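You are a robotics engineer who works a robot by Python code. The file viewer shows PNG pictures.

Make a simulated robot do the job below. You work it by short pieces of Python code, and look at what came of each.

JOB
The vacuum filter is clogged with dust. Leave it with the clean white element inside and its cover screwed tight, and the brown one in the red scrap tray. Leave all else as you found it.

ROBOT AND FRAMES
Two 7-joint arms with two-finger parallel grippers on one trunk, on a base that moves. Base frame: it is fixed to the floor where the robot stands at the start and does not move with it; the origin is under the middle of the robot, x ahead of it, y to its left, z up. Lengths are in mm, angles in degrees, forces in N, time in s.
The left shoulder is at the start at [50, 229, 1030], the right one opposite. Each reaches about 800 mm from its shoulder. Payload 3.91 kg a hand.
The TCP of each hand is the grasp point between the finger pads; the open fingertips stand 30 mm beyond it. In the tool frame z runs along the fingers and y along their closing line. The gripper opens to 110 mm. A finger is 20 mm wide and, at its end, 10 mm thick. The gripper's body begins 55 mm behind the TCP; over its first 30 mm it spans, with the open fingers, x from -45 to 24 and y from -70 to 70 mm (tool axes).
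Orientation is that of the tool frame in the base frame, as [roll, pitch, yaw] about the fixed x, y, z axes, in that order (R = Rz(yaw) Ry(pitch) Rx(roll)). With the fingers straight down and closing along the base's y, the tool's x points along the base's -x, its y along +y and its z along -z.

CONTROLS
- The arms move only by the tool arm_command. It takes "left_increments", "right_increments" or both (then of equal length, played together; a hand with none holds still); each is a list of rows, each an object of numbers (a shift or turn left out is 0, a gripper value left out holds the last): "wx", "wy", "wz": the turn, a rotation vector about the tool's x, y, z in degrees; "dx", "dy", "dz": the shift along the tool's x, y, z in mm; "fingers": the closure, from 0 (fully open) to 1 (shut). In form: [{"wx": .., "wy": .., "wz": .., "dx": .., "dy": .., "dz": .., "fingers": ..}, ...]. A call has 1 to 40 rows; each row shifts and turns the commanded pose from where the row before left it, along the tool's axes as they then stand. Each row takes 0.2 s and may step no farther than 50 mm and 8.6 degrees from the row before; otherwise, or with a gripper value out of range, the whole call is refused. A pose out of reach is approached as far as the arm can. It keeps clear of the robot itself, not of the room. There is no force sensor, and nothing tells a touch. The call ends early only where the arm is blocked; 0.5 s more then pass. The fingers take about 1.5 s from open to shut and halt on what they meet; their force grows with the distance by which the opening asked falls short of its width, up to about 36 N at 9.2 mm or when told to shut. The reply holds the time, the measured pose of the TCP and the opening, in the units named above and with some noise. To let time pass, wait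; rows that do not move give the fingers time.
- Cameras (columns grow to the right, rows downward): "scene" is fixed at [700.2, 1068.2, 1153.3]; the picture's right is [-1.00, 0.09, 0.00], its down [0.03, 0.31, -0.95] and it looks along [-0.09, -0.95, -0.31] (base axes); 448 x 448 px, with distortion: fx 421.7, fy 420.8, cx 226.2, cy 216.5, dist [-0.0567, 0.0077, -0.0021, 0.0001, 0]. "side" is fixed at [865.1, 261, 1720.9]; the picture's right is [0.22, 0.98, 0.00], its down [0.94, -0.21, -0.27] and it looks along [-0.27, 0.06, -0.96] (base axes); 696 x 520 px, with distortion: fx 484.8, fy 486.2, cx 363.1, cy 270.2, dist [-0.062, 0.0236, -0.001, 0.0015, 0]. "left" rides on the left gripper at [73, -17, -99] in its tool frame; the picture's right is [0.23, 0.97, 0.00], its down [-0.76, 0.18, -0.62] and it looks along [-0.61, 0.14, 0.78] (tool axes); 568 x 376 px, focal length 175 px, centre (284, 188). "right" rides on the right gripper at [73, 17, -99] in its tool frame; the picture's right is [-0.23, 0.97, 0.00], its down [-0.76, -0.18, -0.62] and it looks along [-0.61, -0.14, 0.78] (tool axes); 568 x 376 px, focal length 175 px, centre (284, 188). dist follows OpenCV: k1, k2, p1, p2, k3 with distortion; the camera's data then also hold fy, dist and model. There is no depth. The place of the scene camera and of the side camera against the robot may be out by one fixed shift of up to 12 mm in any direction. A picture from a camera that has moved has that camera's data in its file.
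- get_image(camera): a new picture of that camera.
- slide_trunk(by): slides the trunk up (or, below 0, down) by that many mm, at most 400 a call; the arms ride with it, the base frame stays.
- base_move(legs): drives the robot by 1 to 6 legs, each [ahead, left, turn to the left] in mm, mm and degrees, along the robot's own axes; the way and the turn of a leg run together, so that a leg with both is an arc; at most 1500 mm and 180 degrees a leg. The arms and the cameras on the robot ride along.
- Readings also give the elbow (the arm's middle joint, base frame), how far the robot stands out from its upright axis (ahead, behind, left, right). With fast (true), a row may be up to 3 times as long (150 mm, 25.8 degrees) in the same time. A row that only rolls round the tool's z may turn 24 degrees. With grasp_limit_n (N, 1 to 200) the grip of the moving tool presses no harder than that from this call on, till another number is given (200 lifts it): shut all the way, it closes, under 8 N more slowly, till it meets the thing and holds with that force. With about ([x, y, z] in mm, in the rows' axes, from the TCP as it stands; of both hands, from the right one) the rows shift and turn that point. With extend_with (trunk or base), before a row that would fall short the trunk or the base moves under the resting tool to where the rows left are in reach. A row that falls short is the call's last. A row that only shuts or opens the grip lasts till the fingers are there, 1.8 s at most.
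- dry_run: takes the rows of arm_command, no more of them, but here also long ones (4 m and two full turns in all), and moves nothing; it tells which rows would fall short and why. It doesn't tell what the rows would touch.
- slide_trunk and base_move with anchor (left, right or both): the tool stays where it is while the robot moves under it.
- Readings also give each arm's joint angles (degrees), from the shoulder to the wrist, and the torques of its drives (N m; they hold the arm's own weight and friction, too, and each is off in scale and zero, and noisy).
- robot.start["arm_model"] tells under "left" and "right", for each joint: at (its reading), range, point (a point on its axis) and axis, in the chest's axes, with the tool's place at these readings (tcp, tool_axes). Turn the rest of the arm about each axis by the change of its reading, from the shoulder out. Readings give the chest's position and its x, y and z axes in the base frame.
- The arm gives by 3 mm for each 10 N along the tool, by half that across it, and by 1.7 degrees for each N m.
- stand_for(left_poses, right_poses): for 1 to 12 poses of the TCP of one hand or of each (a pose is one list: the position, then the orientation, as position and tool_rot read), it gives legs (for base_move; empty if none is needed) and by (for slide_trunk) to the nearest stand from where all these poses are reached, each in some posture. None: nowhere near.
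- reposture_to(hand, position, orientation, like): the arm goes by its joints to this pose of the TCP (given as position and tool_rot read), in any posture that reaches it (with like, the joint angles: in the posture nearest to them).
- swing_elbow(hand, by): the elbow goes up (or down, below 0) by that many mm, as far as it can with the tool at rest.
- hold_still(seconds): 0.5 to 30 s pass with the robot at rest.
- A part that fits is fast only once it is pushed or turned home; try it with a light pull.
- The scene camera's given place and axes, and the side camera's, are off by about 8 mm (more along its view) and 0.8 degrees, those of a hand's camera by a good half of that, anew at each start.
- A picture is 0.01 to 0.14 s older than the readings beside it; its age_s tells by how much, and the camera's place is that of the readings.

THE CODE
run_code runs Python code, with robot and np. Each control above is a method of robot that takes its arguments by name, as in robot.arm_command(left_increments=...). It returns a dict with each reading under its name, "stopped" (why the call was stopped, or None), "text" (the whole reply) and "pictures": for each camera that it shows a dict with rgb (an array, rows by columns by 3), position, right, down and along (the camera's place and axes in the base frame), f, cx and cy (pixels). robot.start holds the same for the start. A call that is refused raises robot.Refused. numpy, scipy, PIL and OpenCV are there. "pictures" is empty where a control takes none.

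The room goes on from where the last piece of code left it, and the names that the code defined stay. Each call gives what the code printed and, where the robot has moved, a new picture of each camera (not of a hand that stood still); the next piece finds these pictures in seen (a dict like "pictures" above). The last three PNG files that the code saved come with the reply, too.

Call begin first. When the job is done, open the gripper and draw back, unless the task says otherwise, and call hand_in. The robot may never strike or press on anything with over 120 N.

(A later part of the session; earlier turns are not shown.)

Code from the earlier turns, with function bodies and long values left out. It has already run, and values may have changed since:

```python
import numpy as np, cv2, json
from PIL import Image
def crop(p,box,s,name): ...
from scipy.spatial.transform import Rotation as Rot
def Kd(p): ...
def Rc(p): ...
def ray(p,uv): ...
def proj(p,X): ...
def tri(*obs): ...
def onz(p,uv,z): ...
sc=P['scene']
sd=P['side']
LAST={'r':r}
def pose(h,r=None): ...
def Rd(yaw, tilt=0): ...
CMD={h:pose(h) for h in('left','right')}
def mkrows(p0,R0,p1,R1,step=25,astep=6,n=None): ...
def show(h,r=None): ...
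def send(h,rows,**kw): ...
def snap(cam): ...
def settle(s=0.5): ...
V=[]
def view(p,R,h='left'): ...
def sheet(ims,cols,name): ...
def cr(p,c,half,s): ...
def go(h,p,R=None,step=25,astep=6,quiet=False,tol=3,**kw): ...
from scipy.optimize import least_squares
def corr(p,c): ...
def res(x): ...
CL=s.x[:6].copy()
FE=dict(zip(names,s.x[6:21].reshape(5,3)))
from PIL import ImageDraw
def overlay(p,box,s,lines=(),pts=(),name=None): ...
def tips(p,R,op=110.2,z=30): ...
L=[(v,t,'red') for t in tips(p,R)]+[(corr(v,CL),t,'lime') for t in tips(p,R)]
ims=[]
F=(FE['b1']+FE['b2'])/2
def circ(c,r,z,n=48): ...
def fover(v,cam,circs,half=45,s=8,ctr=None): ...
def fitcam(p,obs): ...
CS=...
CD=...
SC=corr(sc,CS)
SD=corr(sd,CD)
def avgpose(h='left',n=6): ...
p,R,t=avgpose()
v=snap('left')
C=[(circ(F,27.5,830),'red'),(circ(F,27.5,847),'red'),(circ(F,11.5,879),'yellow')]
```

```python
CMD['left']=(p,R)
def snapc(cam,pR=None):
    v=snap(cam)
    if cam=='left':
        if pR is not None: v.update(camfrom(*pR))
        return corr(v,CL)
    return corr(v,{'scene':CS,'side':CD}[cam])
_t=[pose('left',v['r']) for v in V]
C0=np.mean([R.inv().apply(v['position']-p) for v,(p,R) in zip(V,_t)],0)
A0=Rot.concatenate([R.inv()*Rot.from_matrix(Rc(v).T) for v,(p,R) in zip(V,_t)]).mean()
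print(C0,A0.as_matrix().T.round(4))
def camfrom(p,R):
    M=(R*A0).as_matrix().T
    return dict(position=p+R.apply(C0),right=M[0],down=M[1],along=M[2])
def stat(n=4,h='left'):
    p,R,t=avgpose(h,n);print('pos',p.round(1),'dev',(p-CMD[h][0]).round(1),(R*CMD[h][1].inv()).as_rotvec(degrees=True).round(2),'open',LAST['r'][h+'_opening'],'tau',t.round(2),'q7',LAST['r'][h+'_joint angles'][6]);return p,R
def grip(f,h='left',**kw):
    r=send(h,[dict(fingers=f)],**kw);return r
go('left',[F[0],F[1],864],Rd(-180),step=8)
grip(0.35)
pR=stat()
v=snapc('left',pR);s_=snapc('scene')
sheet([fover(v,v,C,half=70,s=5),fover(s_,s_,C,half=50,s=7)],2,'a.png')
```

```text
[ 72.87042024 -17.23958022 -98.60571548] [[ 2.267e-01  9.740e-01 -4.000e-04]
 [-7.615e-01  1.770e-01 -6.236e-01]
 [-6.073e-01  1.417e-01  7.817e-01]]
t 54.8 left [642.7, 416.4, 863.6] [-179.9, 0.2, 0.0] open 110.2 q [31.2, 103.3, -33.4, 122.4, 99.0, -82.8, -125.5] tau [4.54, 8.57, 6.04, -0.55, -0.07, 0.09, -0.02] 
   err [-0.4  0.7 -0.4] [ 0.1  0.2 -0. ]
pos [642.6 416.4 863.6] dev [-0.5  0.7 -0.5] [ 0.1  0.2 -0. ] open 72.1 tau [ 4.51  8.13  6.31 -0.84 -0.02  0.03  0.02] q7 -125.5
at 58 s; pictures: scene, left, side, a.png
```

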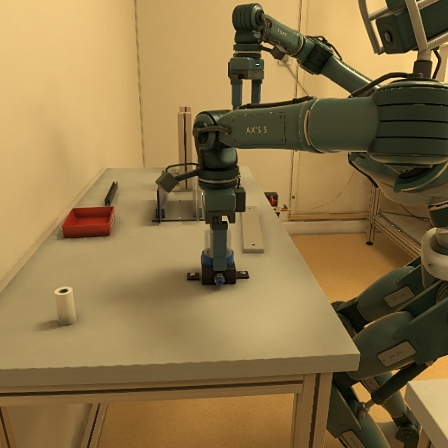

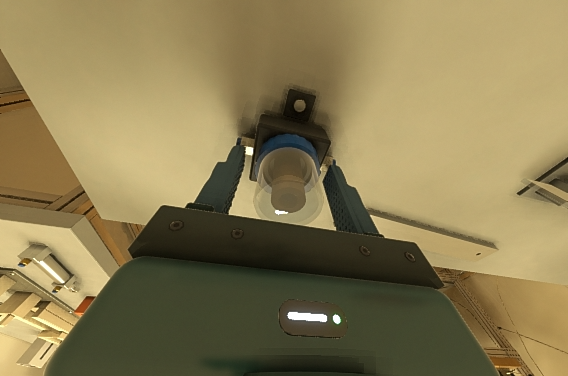

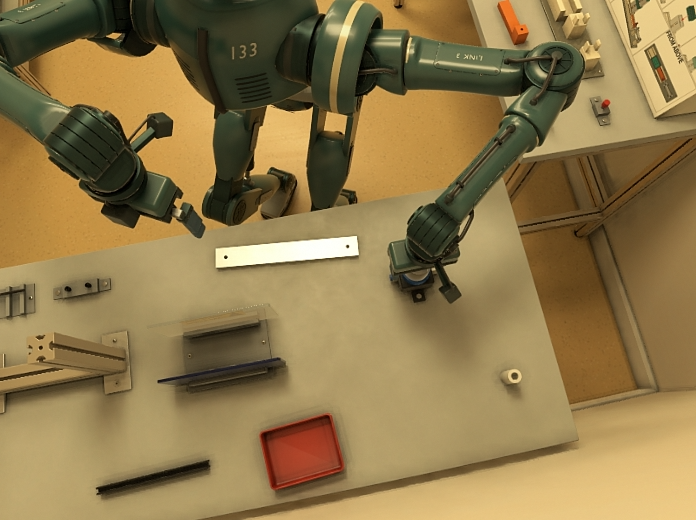

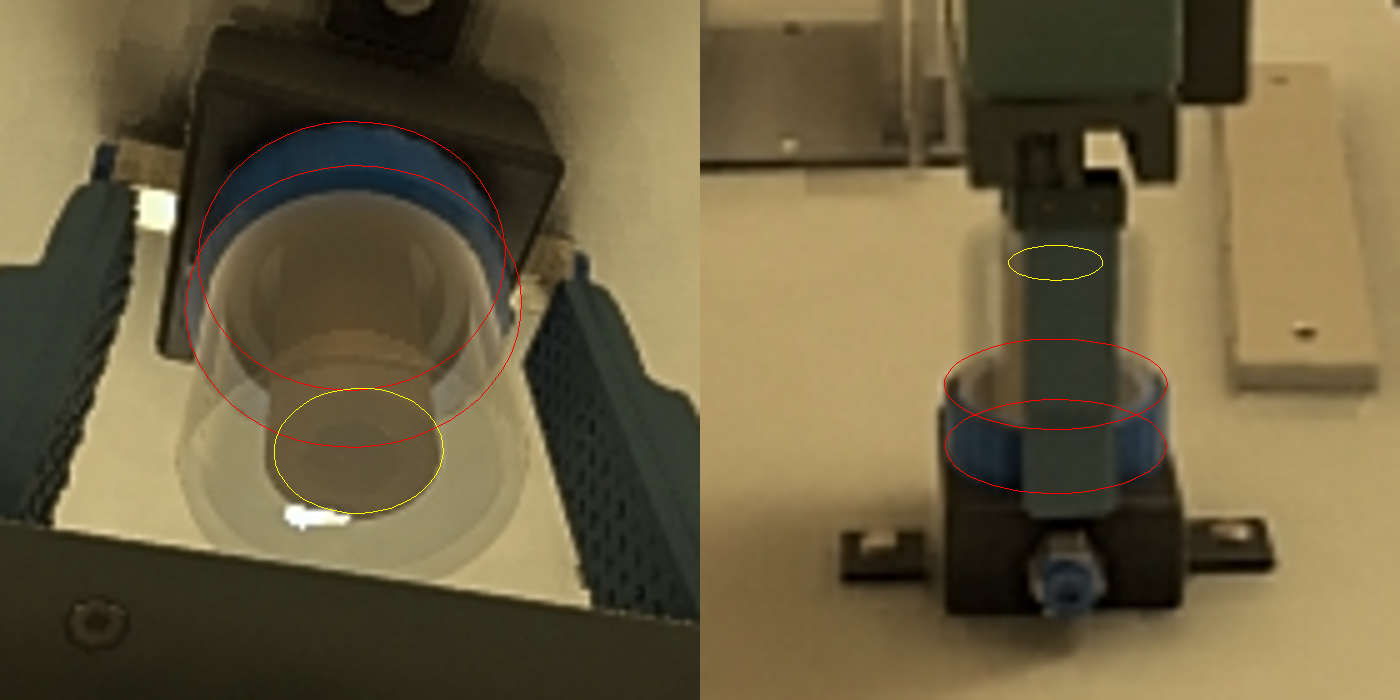

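```python
grip(1.0)
pR=stat(2)
YAW=-180
def turn(dyaw,dz=0,astep=4,**kw):
    global YAW
    p0,R0=CMD['left'];YAW+=dyaw
    R1=Rot.from_euler('z',dyaw,degrees=True)*R0;p1=p0+[0,0,dz]
    r=send('left',mkrows(p0,R0,p1,R1,astep=astep),**kw);CMD['left']=(p1,R1)
    p,R=pose('left');print('yaw',YAW,'pos',p.round(1),'dev',(p-p1).round(1),(R*R1.inv()).as_rotvec(degrees=True).round(1),'open',r['left_opening'],'tau',r['left_joint torques'],'q7',r['left_joint angles'][6],r['stopped'] or '')
    return r
T=[snapc('left')]
for k in range(5):
    turn(6,astep=2);T.append(snapc('left'))
sheet([cr(v,(288,165),60,5)[0] for v in T],3,'a.png')
```

```text
pos [642.6 415.9 863.5] dev [-0.5  0.2 -0.5] [-0.2  0.1 -0.1] open 53.6 tau [ 4.28  8.88  5.93 -1.43 -0.42 -0.45  0.02] q7 -125.6
yaw -174 pos [642.6 416.  863.5] dev [-0.5  0.3 -0.5] [-0.1  0.2 -0.7] open 53.6 tau [3.8, 9.35, 6.07, -1.52, -0.23, -0.27, 0.32] q7 -120.3 
yaw -168 pos [642.6 416.  863.6] dev [-0.5  0.3 -0.4] [-0.1  0.2 -0.6] open 53.6 tau [3.84, 9.32, 6.13, -1.51, -0.24, -0.28, 0.27] q7 -114.2 
yaw -162 pos [642.6 416.  863.6] dev [-0.5  0.3 -0.4] [-0.3  0.2 -0.4] open 53.6 tau [3.85, 9.3, 6.12, -1.48, -0.26, -0.24, 0.17] q7 -108.0 
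yaw -156 pos [642.6 416.  863.6] dev [-0.5  0.3 -0.4] [-0.3  0.1 -0.4] open 53.6 tau [3.83, 9.34, 6.14, -1.43, -0.32, -0.27, 0.12] q7 -101.9 
yaw -150 pos [642.6 416.  863.7] dev [-0.5  0.3 -0.3] [-0.3  0.2 -0.3] open 53.6 tau [3.86, 9.37, 6.14, -1.44, -0.35, -0.27, 0.08] q7 -95.9
at 65 s; pictures: scene, left, side, a.png
```

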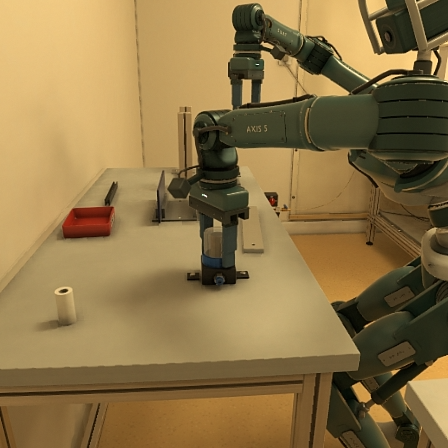

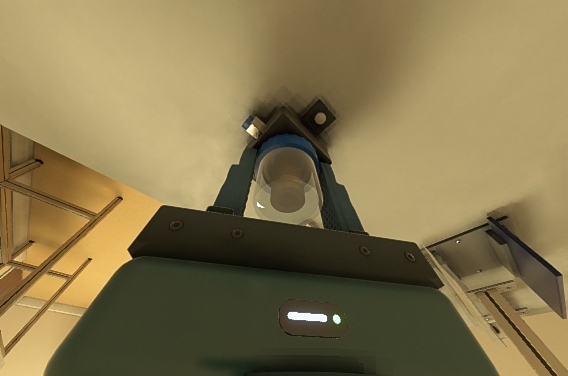

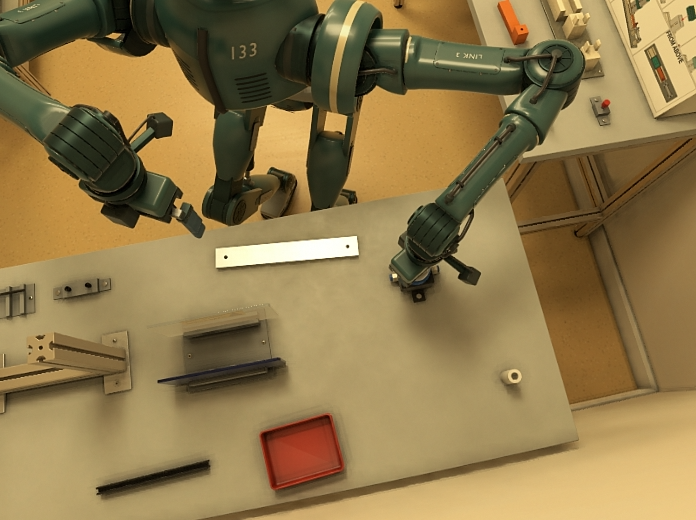

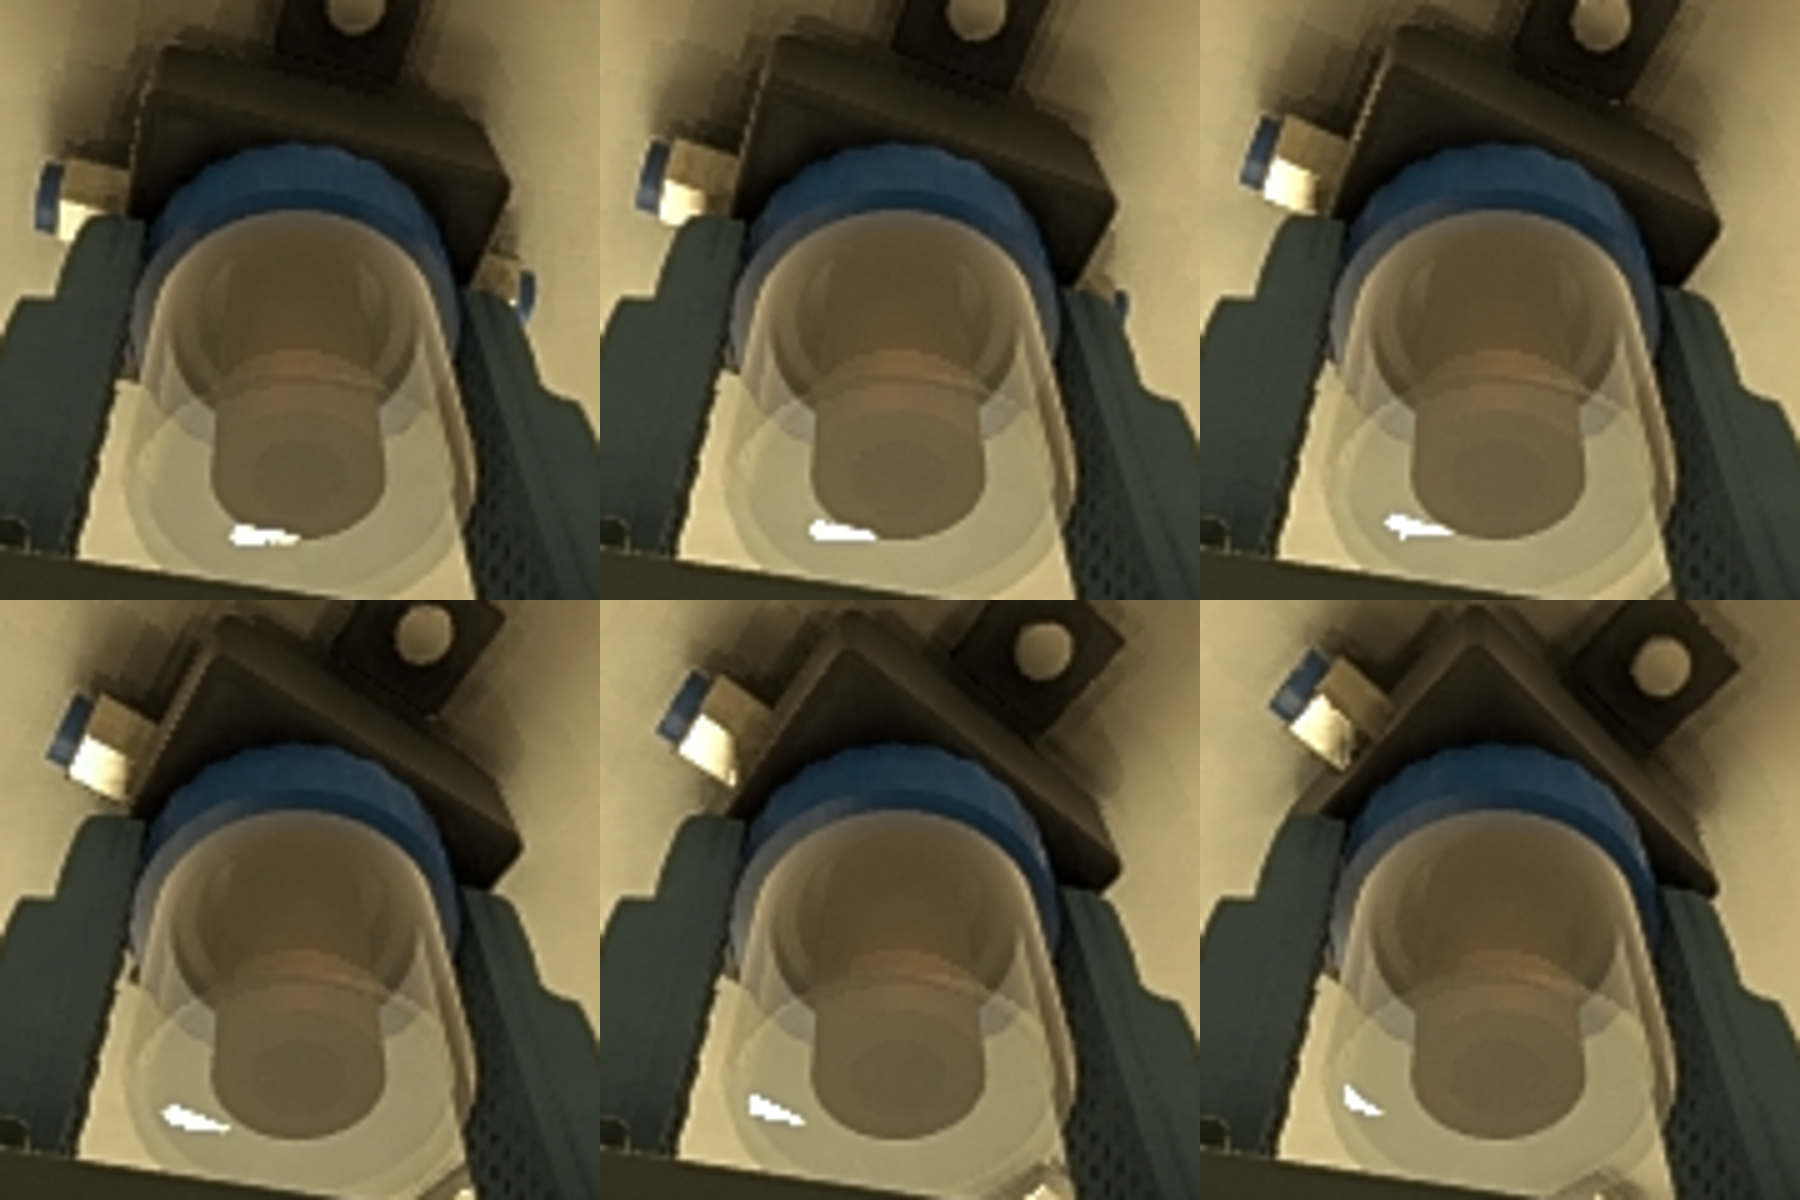

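```python
turn(30,dz=1.2)
for k in range(8):
    turn(30,dz=0.25)
    if LAST['r']['stopped']:break
print(LAST['r']['text'])
```

```text
yaw -120 pos [642.5 416.1 863.9] dev [-0.6  0.4 -1.3] [-0.3  0.2 -0.1] open 53.6 tau [5.08, 9.84, 7.62, -1.79, -0.64, -0.82, 0.1] q7 -65.9 
yaw -90 pos [642.4 416.2 864. ] dev [-0.7  0.5 -1.5] [-0.3 -0.1 -0.2] open 53.6 tau [4.67, 9.53, 7.17, -1.8, -0.72, -0.6, 0.09] q7 -36.1 
yaw -60 pos [643.1 416.1 864.3] dev [ 0.   0.4 -1.4] [-0.3 -0.1 -0.2] open 53.6 tau [4.74, 9.99, 6.83, -2.33, -0.55, -0.6, 0.13] q7 -6.1 
yaw -30 pos [643.  416.  864.5] dev [-0.1  0.3 -1.5] [-0.1 -0.3 -0.2] open 53.6 tau [4.77, 10.49, 6.67, -2.18, -0.75, -0.42, 0.08] q7 23.9 
yaw 0 pos [643.  415.9 864.6] dev [-0.1  0.2 -1.6] [ 0.1 -0.2 -0.2] open 53.6 tau [4.96, 10.51, 7.11, -2.89, -0.93, -0.16, 0.09] q7 53.8 
yaw 30 pos [643.  415.8 864.8] dev [-0.1  0.1 -1.7] [ 0.  -0.1 -0.1] open 53.6 tau [4.68, 10.64, 6.46, -2.33, -0.55, -0.51, 0.1] q7 83.6 
yaw 60 pos [643.3 416.  866. ] dev [ 0.2  0.3 -0.7] [0.1 0.  0.1] open 53.6 tau [4.37, 10.52, 5.95, -2.41, -0.65, -0.41, 0.09] q7 113.5 
yaw 90 pos [643.4 416.  866.1] dev [ 0.3  0.3 -0.9] [-0.   0.1  0.2] open 53.6 tau [4.21, 10.37, 5.85, -2.42, -0.59, -0.45, 0.07] q7 143.0 
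yaw 120 pos [643.5 416.1 866.3] dev [ 0.4  0.4 -0.9] [-0.1  0.2 -0.1] open 53.6 tau [4.58, 10.31, 5.62, -2.55, -0.55, -0.32, 0.1] q7 172.0 
t: 81.8
left_position: [643.5, 416.1, 866.3]
left_tool_rot: [179.8, 0.0, -60.1]
left_opening: 53.6
left_joint angles: [14.2, 113.4, -23.6, 122.4, 105.7, -71.5, 172.0]
left_joint torques: [4.58, 10.31, 5.62, -2.55, -0.55, -0.32, 0.1]
left_elbow: [453.3, 632.9, 1147.0]
right_position: [540.1, 29.4, 1070.3]
right_tool_rot: [179.9, 0.0, 150.2]
right_opening: 110.2
right_joint angles: [120.4, 4.8, -87.1, 74.9, -61.6, 102.3, -105.9]
right_joint torques: [17.21, 2.32, 5.04, -2.46, 0.04, 0.07, -0.05]
right_elbow: [317.5, -160.1, 1191.3]
left joints allow a turn about the tool's z of: [340.0, 0.0]
trunk travel left (down, up): [-250.0, 253.0]
robot x, y, heading: [160.5, 203.4, -30.0]
stands out: [459.0, 295.0, 585.0, 295.0]
chest position: [159.8, 201.4, 1028.6]
chest axes: [[0.8667, -0.4988, -0.0002], [0.4988, 0.8667, 0.0003], [0.0, -0.0004, 1.0]]
at 82 s; pictures: scene, left, side
```

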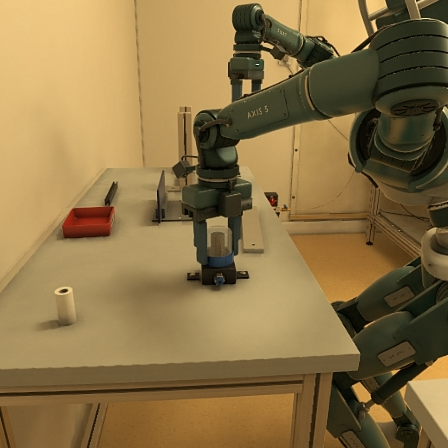

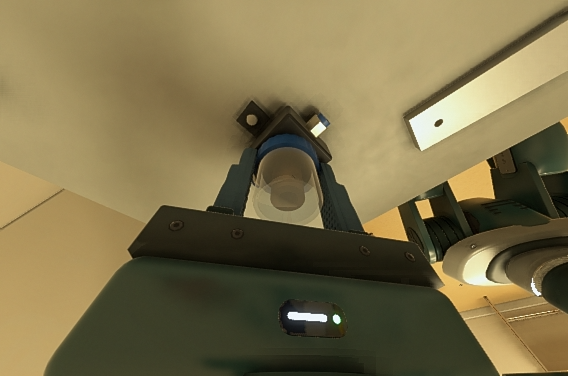

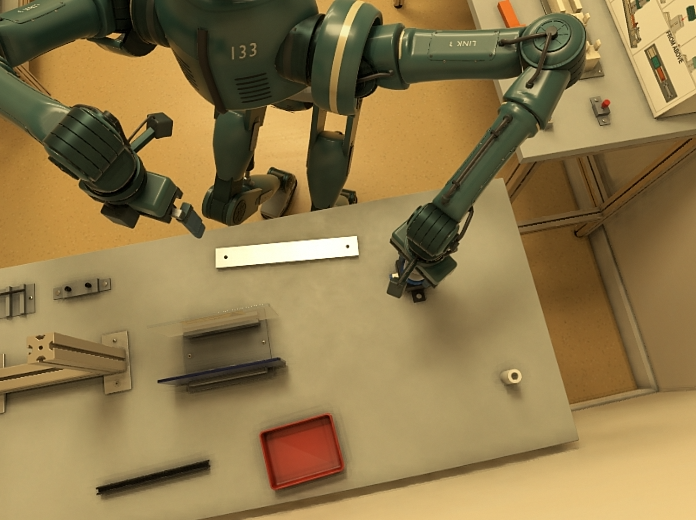

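```python
a=snapc('left');sa=snapc('scene')
turn(0,dz=2);turn(0,dz=2)
b=snapc('left');sb=snapc('scene')
sheet([cr(a,(288,165),60,5)[0],cr(b,(288,165),60,5)[0],cr(sa,(218,255),30,10)[0],cr(sb,(218,255),30,10)[0]],2,'a.png')
```

```text
yaw 120 pos [643.5 416.1 866.3] dev [ 0.4  0.4 -2.9] [-0.1  0.2 -0.1] open 53.6 tau [6.43, 11.29, 6.62, -2.7, -0.55, -0.56, 0.08] q7 172.0 
yaw 120 pos [643.5 416.1 866.3] dev [ 0.4  0.4 -4.9] [-0.1  0.2 -0.1] open 53.6 tau [7.51, 12.22, 7.68, -3.02, -0.51, -0.7, 0.07] q7 172.0
at 83 s; pictures: scene, side, a.png
```

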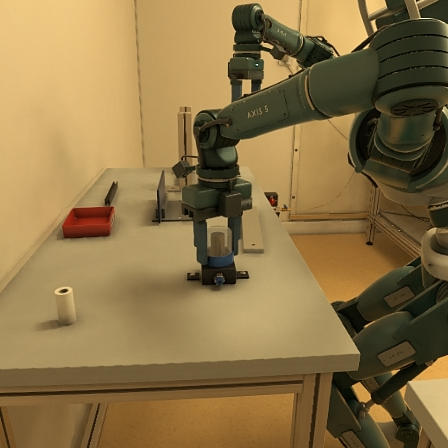

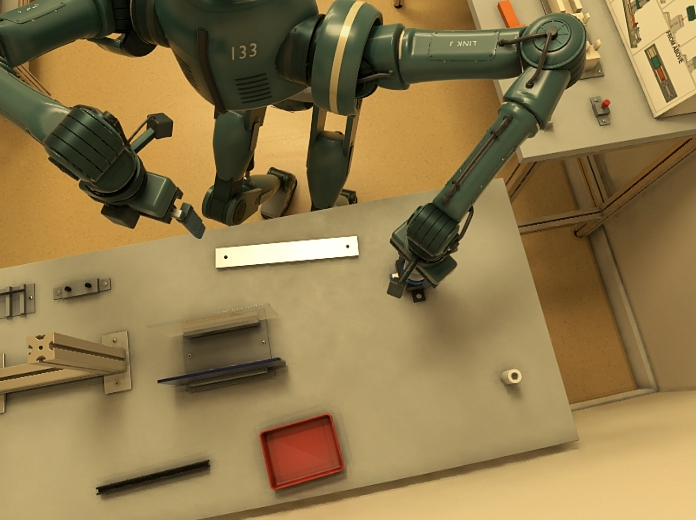

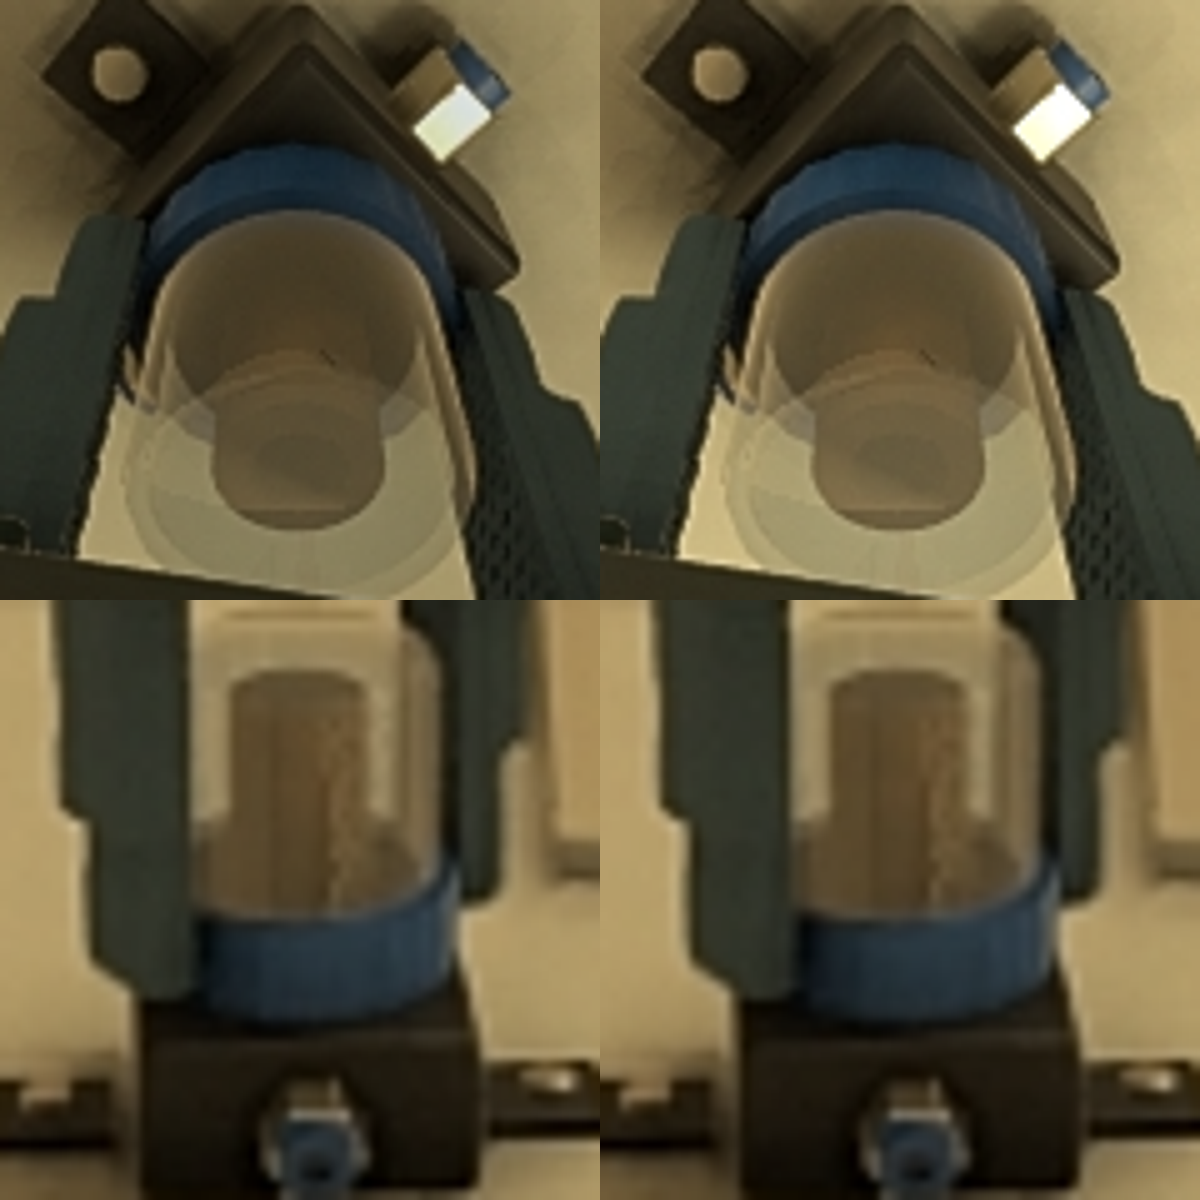

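```python
turn(0,dz=-4.8)
grip(0.35)
turn(-150,astep=8);turn(-150,astep=8)
grip(1.0);stat(1)
turn(30,dz=1.5)
for k in range(8):
    turn(30,dz=0.25)
    if LAST['r']['stopped']:break
```

```text
yaw 120 pos [643.5 416.1 866.3] dev [ 0.4  0.4 -0.1] [-0.1  0.2 -0.1] open 53.6 tau [4.34, 9.6, 5.77, -2.72, -0.52, -0.57, 0.01] q7 172.0 
yaw -30 pos [644.5 416.5 865.6] dev [ 1.4  0.8 -0.8] [ 0.  -0.1  0. ] open 71.6 tau [4.04, 8.0, 6.47, -0.76, -0.09, -0.03, 0.07] q7 24.0 
yaw -180 pos [644.4 416.5 865.5] dev [ 1.3  0.8 -0.9] [0.2 0.1 0.2] open 71.6 tau [5.0, 7.66, 6.15, -0.7, -0.06, -0.01, 0.02] q7 -125.2 
pos [644.5 415.5 865.5] dev [ 1.4 -0.2 -0.9] [-0.1  0.1  0.3] open 53.5 tau [ 4.27  8.91  5.79 -1.36 -0.39 -0.5   0.  ] q7 -125.2
yaw -150 pos [644.5 415.7 865.7] dev [ 1.4  0.  -2.2] [ 0.   0.1 -0.1] open 53.5 tau [5.25, 9.05, 7.96, -1.15, -0.17, -0.23, 0.07] q7 -95.5 
yaw -120 pos [644.3 415.9 865.8] dev [ 1.2  0.2 -2.4] [-0.1  0.3  0.4] open 53.5 tau [5.05, 8.77, 7.46, -1.46, -0.22, -0.06, 0.07] q7 -65.3 
yaw -90 pos [644.1 416.  866. ] dev [ 1.   0.3 -2.4] [-0.   0.1  0.1] open 53.5 tau [6.56, 9.78, 7.97, -1.21, -0.03, -0.04, 0.02] q7 -35.8 
yaw -60 pos [642.3 415.8 865.4] dev [-0.8  0.1 -3.3] [-0.1  0.   0.2] open 53.5 tau [6.31, 9.81, 8.58, -2.1, -0.6, 0.51, 0.1] q7 -5.8 
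yaw -30 pos [642.1 415.6 865.5] dev [-1.  -0.1 -3.4] [-0.2  0.   0.3] open 53.5 tau [6.28, 9.92, 8.76, -2.71, -0.59, 0.45, 0.09] q7 24.3 
yaw 0 pos [642.  415.4 865.7] dev [-1.1 -0.3 -3.5] [-0.1 -0.   0.1] open 53.5 tau [5.35, 10.05, 7.82, -2.81, -0.74, 0.13, 0.1] q7 53.9 
yaw 30 pos [643.2 415.3 866. ] dev [ 0.1 -0.4 -3.4] [-0.1 -0.1  0.4] open 53.5 tau [5.89, 10.83, 8.19, -3.23, -0.79, 0.01, 0.11] q7 83.9 
yaw 60 pos [643.4 415.2 866.1] dev [ 0.3 -0.5 -3.6] [-0.2  0.1 -0.1] open 53.5 tau [5.77, 10.34, 7.78, -2.67, -0.67, -0.47, 0.08] q7 113.2 
yaw 90 pos [643.6 415.1 866.3] dev [ 0.5 -0.6 -3.6] [-0.1 -0.1 -0.2] open 53.5 tau [5.23, 10.65, 6.86, -2.73, -0.51, -0.08, 0.09] q7 142.4
at 111 s; pictures: scene, left, side
```

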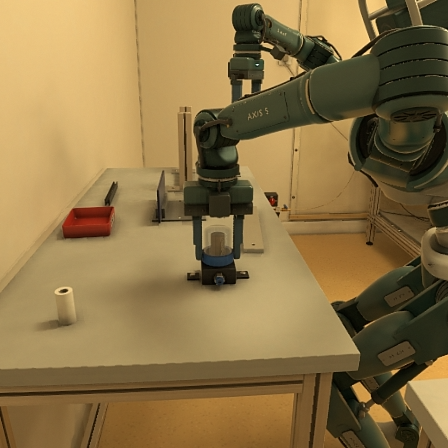

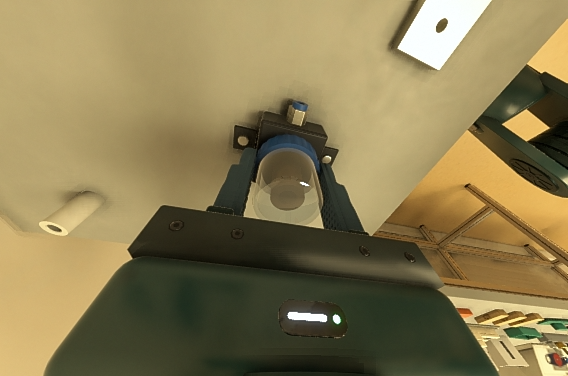

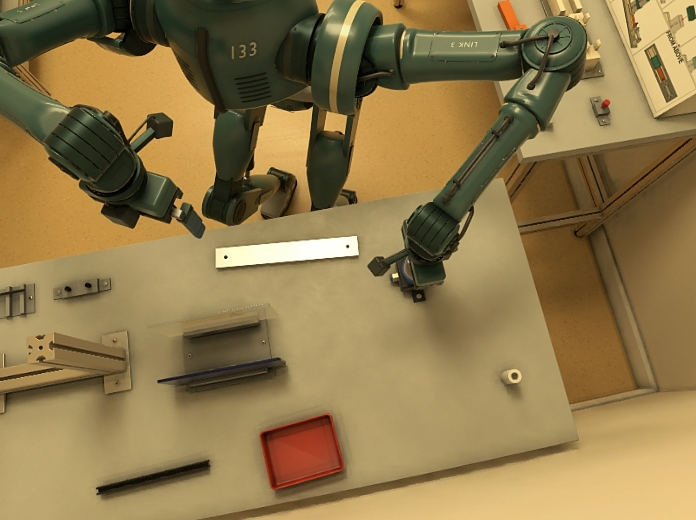

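```python
turn(0,dz=-2.8)
grip(0.35)
turn(-135,astep=8);turn(-135,astep=8)
grip(1.0);stat(1)
turn(30,dz=2.5)
TOT=600
for k in range(8):
    turn(30,dz=0.17);TOT+=30
    if LAST['r']['stopped']:break
print(TOT)
```

```text
yaw 90 pos [643.6 415.1 866.3] dev [ 0.5 -0.6 -0.8] [-0.2 -0.1 -0.1] open 53.5 tau [4.96, 10.29, 5.09, -2.8, -0.84, -0.23, 0.02] q7 142.4 
yaw -45 pos [643.  416.3 865. ] dev [-0.1  0.6 -2.1] [-0.1 -0.1  0.1] open 71.3 tau [4.89, 8.0, 6.02, -1.08, -0.03, -0.06, 0.0] q7 9.2 
yaw -180 pos [643.2 415.9 863.6] dev [ 0.1  0.2 -3.5] [0.  0.  0.2] open 71.3 tau [4.8, 7.73, 6.28, -0.9, -0.08, -0.02, 0.01] q7 -125.2 
pos [642.1 416.1 862.8] dev [-1.   0.4 -4.3] [-0.2 -0.   0.2] open 53.8 tau [ 4.24  8.88  5.84 -1.47 -0.38 -0.45 -0.01] q7 -125.4
yaw -150 pos [642.  416.3 863. ] dev [-1.1  0.6 -6.6] [-0.2 -0.1 -0.2] open 53.8 tau [4.96, 10.21, 7.33, -1.69, -0.37, -0.53, 0.1] q7 -95.6 
yaw -120 pos [641.9 416.5 863.2] dev [-1.2  0.8 -6.6] [-0.  -0.1  0. ] open 53.8 tau [4.89, 10.39, 7.23, -1.78, -0.38, -0.6, 0.09] q7 -65.5 
yaw -90 pos [643.9 416.4 864. ] dev [ 0.8  0.7 -5.9] [-0.1  0.  -0.1] open 53.8 tau [5.11, 10.27, 7.42, -1.85, -0.3, -0.36, 0.09] q7 -35.7 
yaw -60 pos [643.7 416.3 864.1] dev [ 0.6  0.6 -6. ] [ 0.1 -0.1  0.3] open 53.8 tau [5.81, 9.46, 8.43, -2.41, -0.55, 0.1, 0.09] q7 -5.3 
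yaw -30 pos [643.5 416.2 864.3] dev [ 0.4  0.5 -6. ] [ 0.2 -0.   0.3] open 53.8 tau [5.89, 10.85, 8.17, -2.93, -0.89, -0.09, 0.09] q7 24.4 
yaw 0 pos [643.5 415.9 864.5] dev [ 0.4  0.2 -5.9] [0.1 0.  0.1] open 53.8 tau [5.83, 10.8, 8.06, -2.87, -0.8, -0.04, 0.09] q7 54.1 
yaw 30 pos [643.  416.4 865.1] dev [-0.1  0.7 -5.5] [0.  0.1 0.4] open 53.8 tau [5.84, 10.9, 7.97, -2.93, -0.77, -0.05, 0.07] q7 84.1 
yaw 60 pos [643.2 416.3 865.3] dev [ 0.1  0.6 -5.5] [-0.1  0.   0.2] open 53.8 tau [5.36, 10.56, 7.24, -3.1, -0.73, -0.15, 0.08] q7 113.5 
yaw 90 pos [643.4 416.3 865.5] dev [ 0.3  0.6 -5.5] [-0.1  0.2 -0. ] open 53.8 tau [5.82, 10.44, 6.01, -2.25, -0.42, -0.21, 0.1] q7 142.4 
840
at 140 s; pictures: scene, side
```

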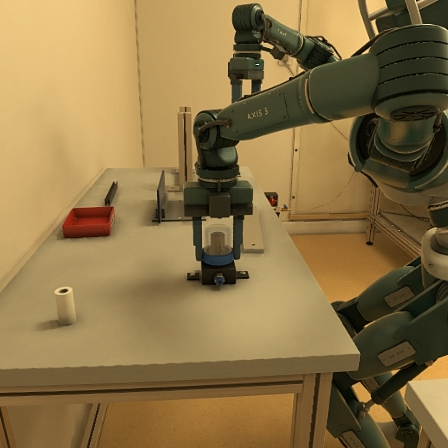

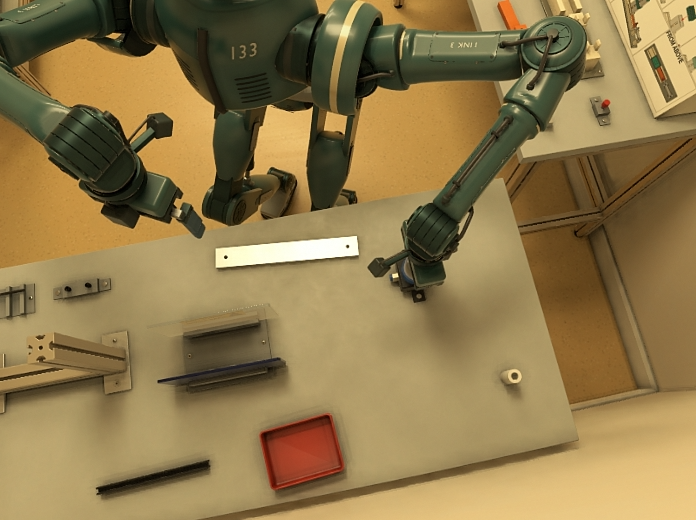

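```python
a=snapc('left');sa=snapc('scene')
turn(0,dz=2);turn(0,dz=2)
b=snapc('left');sb2=snapc('scene')
print(LAST['r']['text'])
sheet([cr(T[0],(288,165),60,5)[0],cr(a,(288,165),60,5)[0],cr(b,(288,165),60,5)[0],cr(sc,(218,255),30,10)[0],cr(sa,(218,255),30,10)[0],cr(sb2,(218,255),30,10)[0]],3,'a.png')
```

```text
yaw 90 pos [643.4 416.3 865.5] dev [ 0.3  0.6 -7.5] [-0.1  0.2 -0. ] open 53.8 tau [7.01, 11.49, 7.31, -2.55, -0.33, -0.5, 0.06] q7 142.5 
yaw 90 pos [643.4 416.3 865.5] dev [ 0.3  0.6 -9.5] [-0.2  0.2 -0. ] open 53.8 tau [7.82, 12.96, 7.9, -3.28, -0.61, -1.0, -0.02] q7 142.4 
t: 140.4
left_position: [643.4, 416.3, 865.5]
left_tool_rot: [179.8, -0.2, -90.0]
left_opening: 53.8
left_joint angles: [15.5, 112.5, -24.1, 122.6, 105.1, -72.4, 142.4]
left_joint torques: [7.82, 12.96, 7.9, -3.28, -0.61, -1.0, -0.02]
left_elbow: [452.0, 632.7, 1142.5]
right_position: [541.9, 29.9, 1069.6]
right_tool_rot: [180.0, 0.0, 150.2]
right_opening: 110.2
right_joint angles: [120.4, 4.8, -87.1, 74.9, -61.6, 102.3, -105.9]
right_joint torques: [17.52, 2.2, 5.21, -2.87, 0.07, 0.07, 0.01]
right_elbow: [318.7, -158.7, 1186.2]
left joints allow a turn about the tool's z of: [310.0, -50.0]
trunk travel left (down, up): [-250.0, 253.0]
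robot x, y, heading: [160.5, 203.4, -30.0]
stands out: [460.0, 295.0, 588.0, 295.0]
chest position: [161.7, 200.6, 1028.0]
chest axes: [[0.8667, -0.4989, -0.001], [0.4989, 0.8667, -0.0005], [0.0011, -0.0001, 1.0]]
at 140 s; pictures: scene, side, a.png
```

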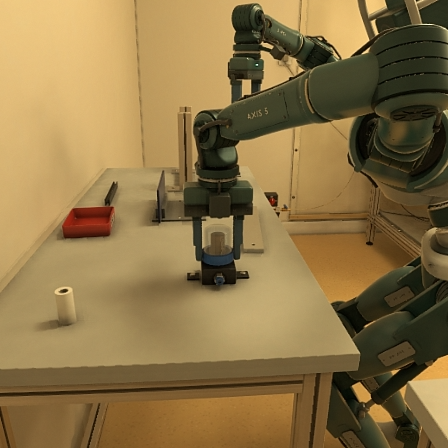

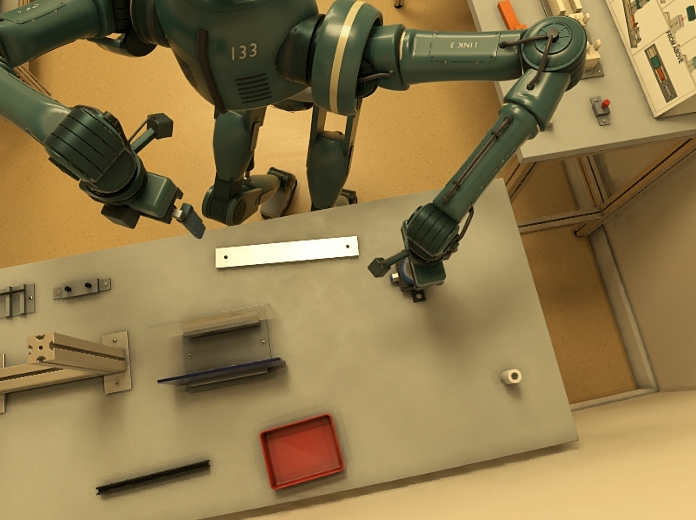

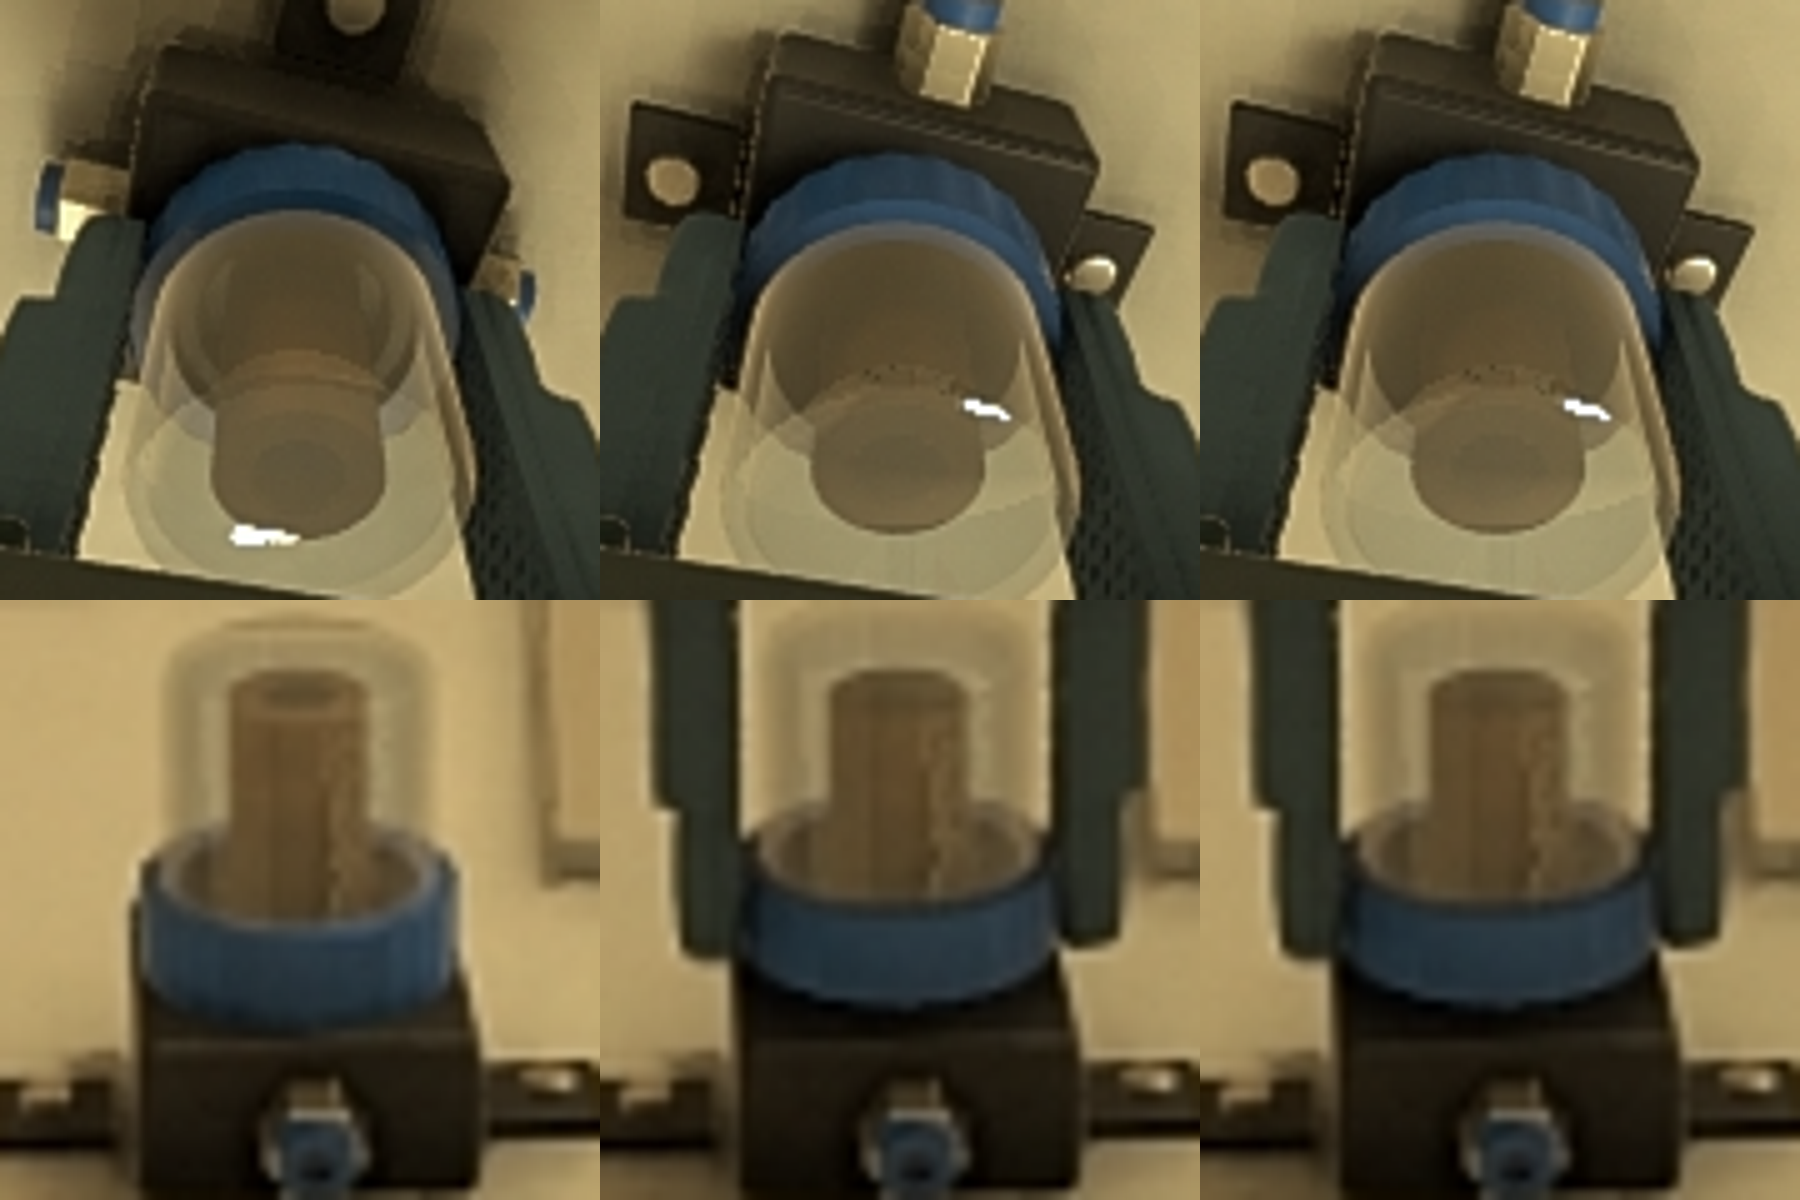

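```python
turn(0,dz=-5.5)
grip(0.35)
turn(-135,astep=8);turn(-135,astep=8)
CMD['left']=pose('left')
go('left',[F[0],F[1],868.5],Rd(-180))
grip(1.0);stat(1)
turn(30,dz=2.5);TOT+=30
z0=pose('left')[0][2]
for k in range(9):
    turn(30 if k<8 else 20,dz=0.17);TOT+=30 if k<8 else 20
    if LAST['r']['stopped']:break
print(TOT)
```

```text
yaw 90 pos [643.3 416.3 865.5] dev [ 0.2  0.6 -4. ] [-0.2  0.2 -0. ] open 53.8 tau [4.76, 9.63, 5.56, -2.55, -0.43, -0.48, -0.01] q7 142.4 
yaw -45 pos [643.3 416.6 864.8] dev [ 0.2  0.9 -4.7] [-0.1  0.3  0. ] open 71.6 tau [4.86, 8.94, 6.05, -0.73, 0.04, 0.09, 0.08] q7 8.7 
yaw -180 pos [643.6 417.4 865. ] dev [ 0.5  1.7 -4.5] [0.1 0.2 0.2] open 71.6 tau [4.96, 7.67, 6.12, -0.81, -0.08, -0.02, 0.01] q7 -125.3 
t 149.4 left [643.3, 414.6, 869.1] [180.0, -0.3, 0.1] open 71.6 q [31.3, 103.4, -32.7, 122.8, 99.0, -83.1, -124.8] tau [4.87, 8.47, 6.35, -0.69, -0.12, 0.11, 0.08] 
   err [ 0.2 -1.1  0.6] [ 0.  -0.3  0.1]
pos [642.9 415.5 867.9] dev [-0.2 -0.2 -0.6] [ 0.3 -0.3  0.2] open 53.6 tau [ 4.91  7.15  6.72 -0.31  0.37  0.57  0.02] q7 -124.8
yaw -150 pos [643.  415.5 868. ] dev [-0.1 -0.2 -3. ] [ 0.2 -0.2  0.1] open 53.6 tau [5.78, 8.49, 8.49, -0.94, 0.41, 0.46, 0.09] q7 -95.1 
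yaw -120 pos [643.1 415.6 868.2] dev [ 0.  -0.1 -3. ] [0.1 0.1 0. ] open 53.6 tau [7.03, 8.96, 8.38, -0.89, 0.19, 0.71, 0.09] q7 -65.4 
yaw -90 pos [643.  415.5 868.4] dev [-0.1 -0.2 -2.9] [0.1 0.1 0.2] open 53.6 tau [6.31, 8.61, 8.6, -0.81, 0.36, 0.68, -0.01] q7 -35.3 
yaw -60 pos [643.6 414.2 868.6] dev [ 0.5 -1.5 -2.9] [-0.   0.2 -0.1] open 53.6 tau [6.36, 9.06, 8.63, -0.63, 0.08, 0.88, 0.07] q7 -5.7 
yaw -30 pos [643.6 414.2 868.8] dev [ 0.5 -1.5 -2.9] [-0.   0.1 -0.1] open 53.6 tau [6.53, 8.96, 8.49, -0.86, 0.15, 0.87, 0.1] q7 24.1 
yaw 0 pos [643.6 414.2 869. ] dev [ 0.5 -1.5 -2.8] [-0.1  0.  -0.1] open 53.6 tau [6.13, 8.92, 8.92, -1.07, 0.41, 0.87, 0.09] q7 53.7 
yaw 30 pos [643.1 415.3 869. ] dev [ 0.  -0.4 -3. ] [-0.2 -0.1  0.2] open 53.6 tau [6.14, 9.18, 8.95, -1.38, 0.32, 0.87, 0.07] q7 83.7 
yaw 60 pos [643.1 415.2 869.1] dev [ 0.  -0.5 -3.1] [-0.1 -0.1 -0.1] open 53.6 tau [5.66, 8.78, 8.03, -1.11, 0.4, 0.94, 0.1] q7 113.1 
yaw 90 pos [643.5 415.2 870.9] dev [ 0.4 -0.5 -1.5] [-0.2 -0.2  0.1] open 53.6 tau [4.32, 9.19, 6.23, -1.27, -0.07, 0.26, 0.04] q7 142.4 
yaw 110 pos [643.4 415.1 870.7] dev [ 0.3 -0.6 -1.8] [-0.2 -0.2  0.2] open 53.6 tau [5.15, 9.15, 6.05, -1.53, 0.16, 0.25, 0.05] q7 162.2 
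1130
at 170 s; pictures: scene, left, side
```

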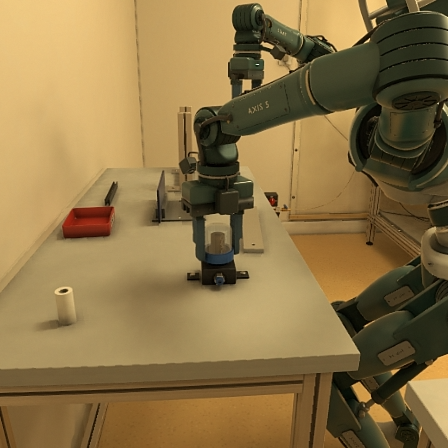

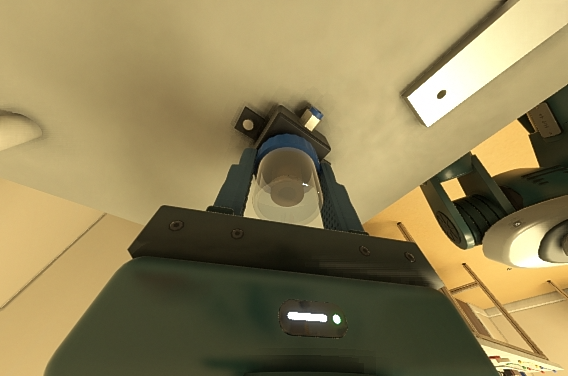

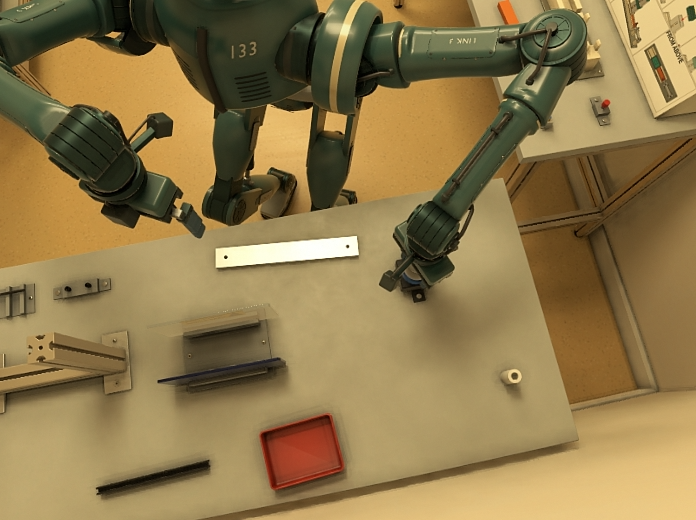

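```python
z0=pose('left')[0][2]
turn(0,dz=3)
if pose('left')[0][2]-z0>1.8:
    turn(0,dz=4)
    ims=[snapc('left')];ss=[snapc('scene')]
    turn(0,dz=8)
    ims.append(snapc('left'));ss.append(snapc('scene'))
    sheet([cr(a,(288,165),60,5)[0] for a in ims]+[cr(a,(218,250),30,10)[0] for a in ss],2,'a.png')
```

```text
yaw 110 pos [643.1 414.8 873.8] dev [ 0.  -0.9 -1.7] [-0.3 -0.2  0.1] open 53.6 tau [4.28, 9.01, 6.3, -1.7, 0.08, 0.01, 0.07] q7 161.9 
yaw 110 pos [643.1 414.3 876.8] dev [ 0.  -1.4 -2.7] [-0.3 -0.2  0.1] open 53.6 tau [4.49, 8.76, 6.15, -1.91, -0.01, 0.01, 0.01] q7 161.7 
yaw 110 pos [643.5 414.3 885.9] dev [ 0.4 -1.4 -1.6] [-0.3 -0.2  0.1] open 54.8 tau [5.04, 9.04, 6.02, -1.62, 0.05, -0.02, 0.0] q7 161.3
at 172 s; pictures: scene, left, side, a.png
```

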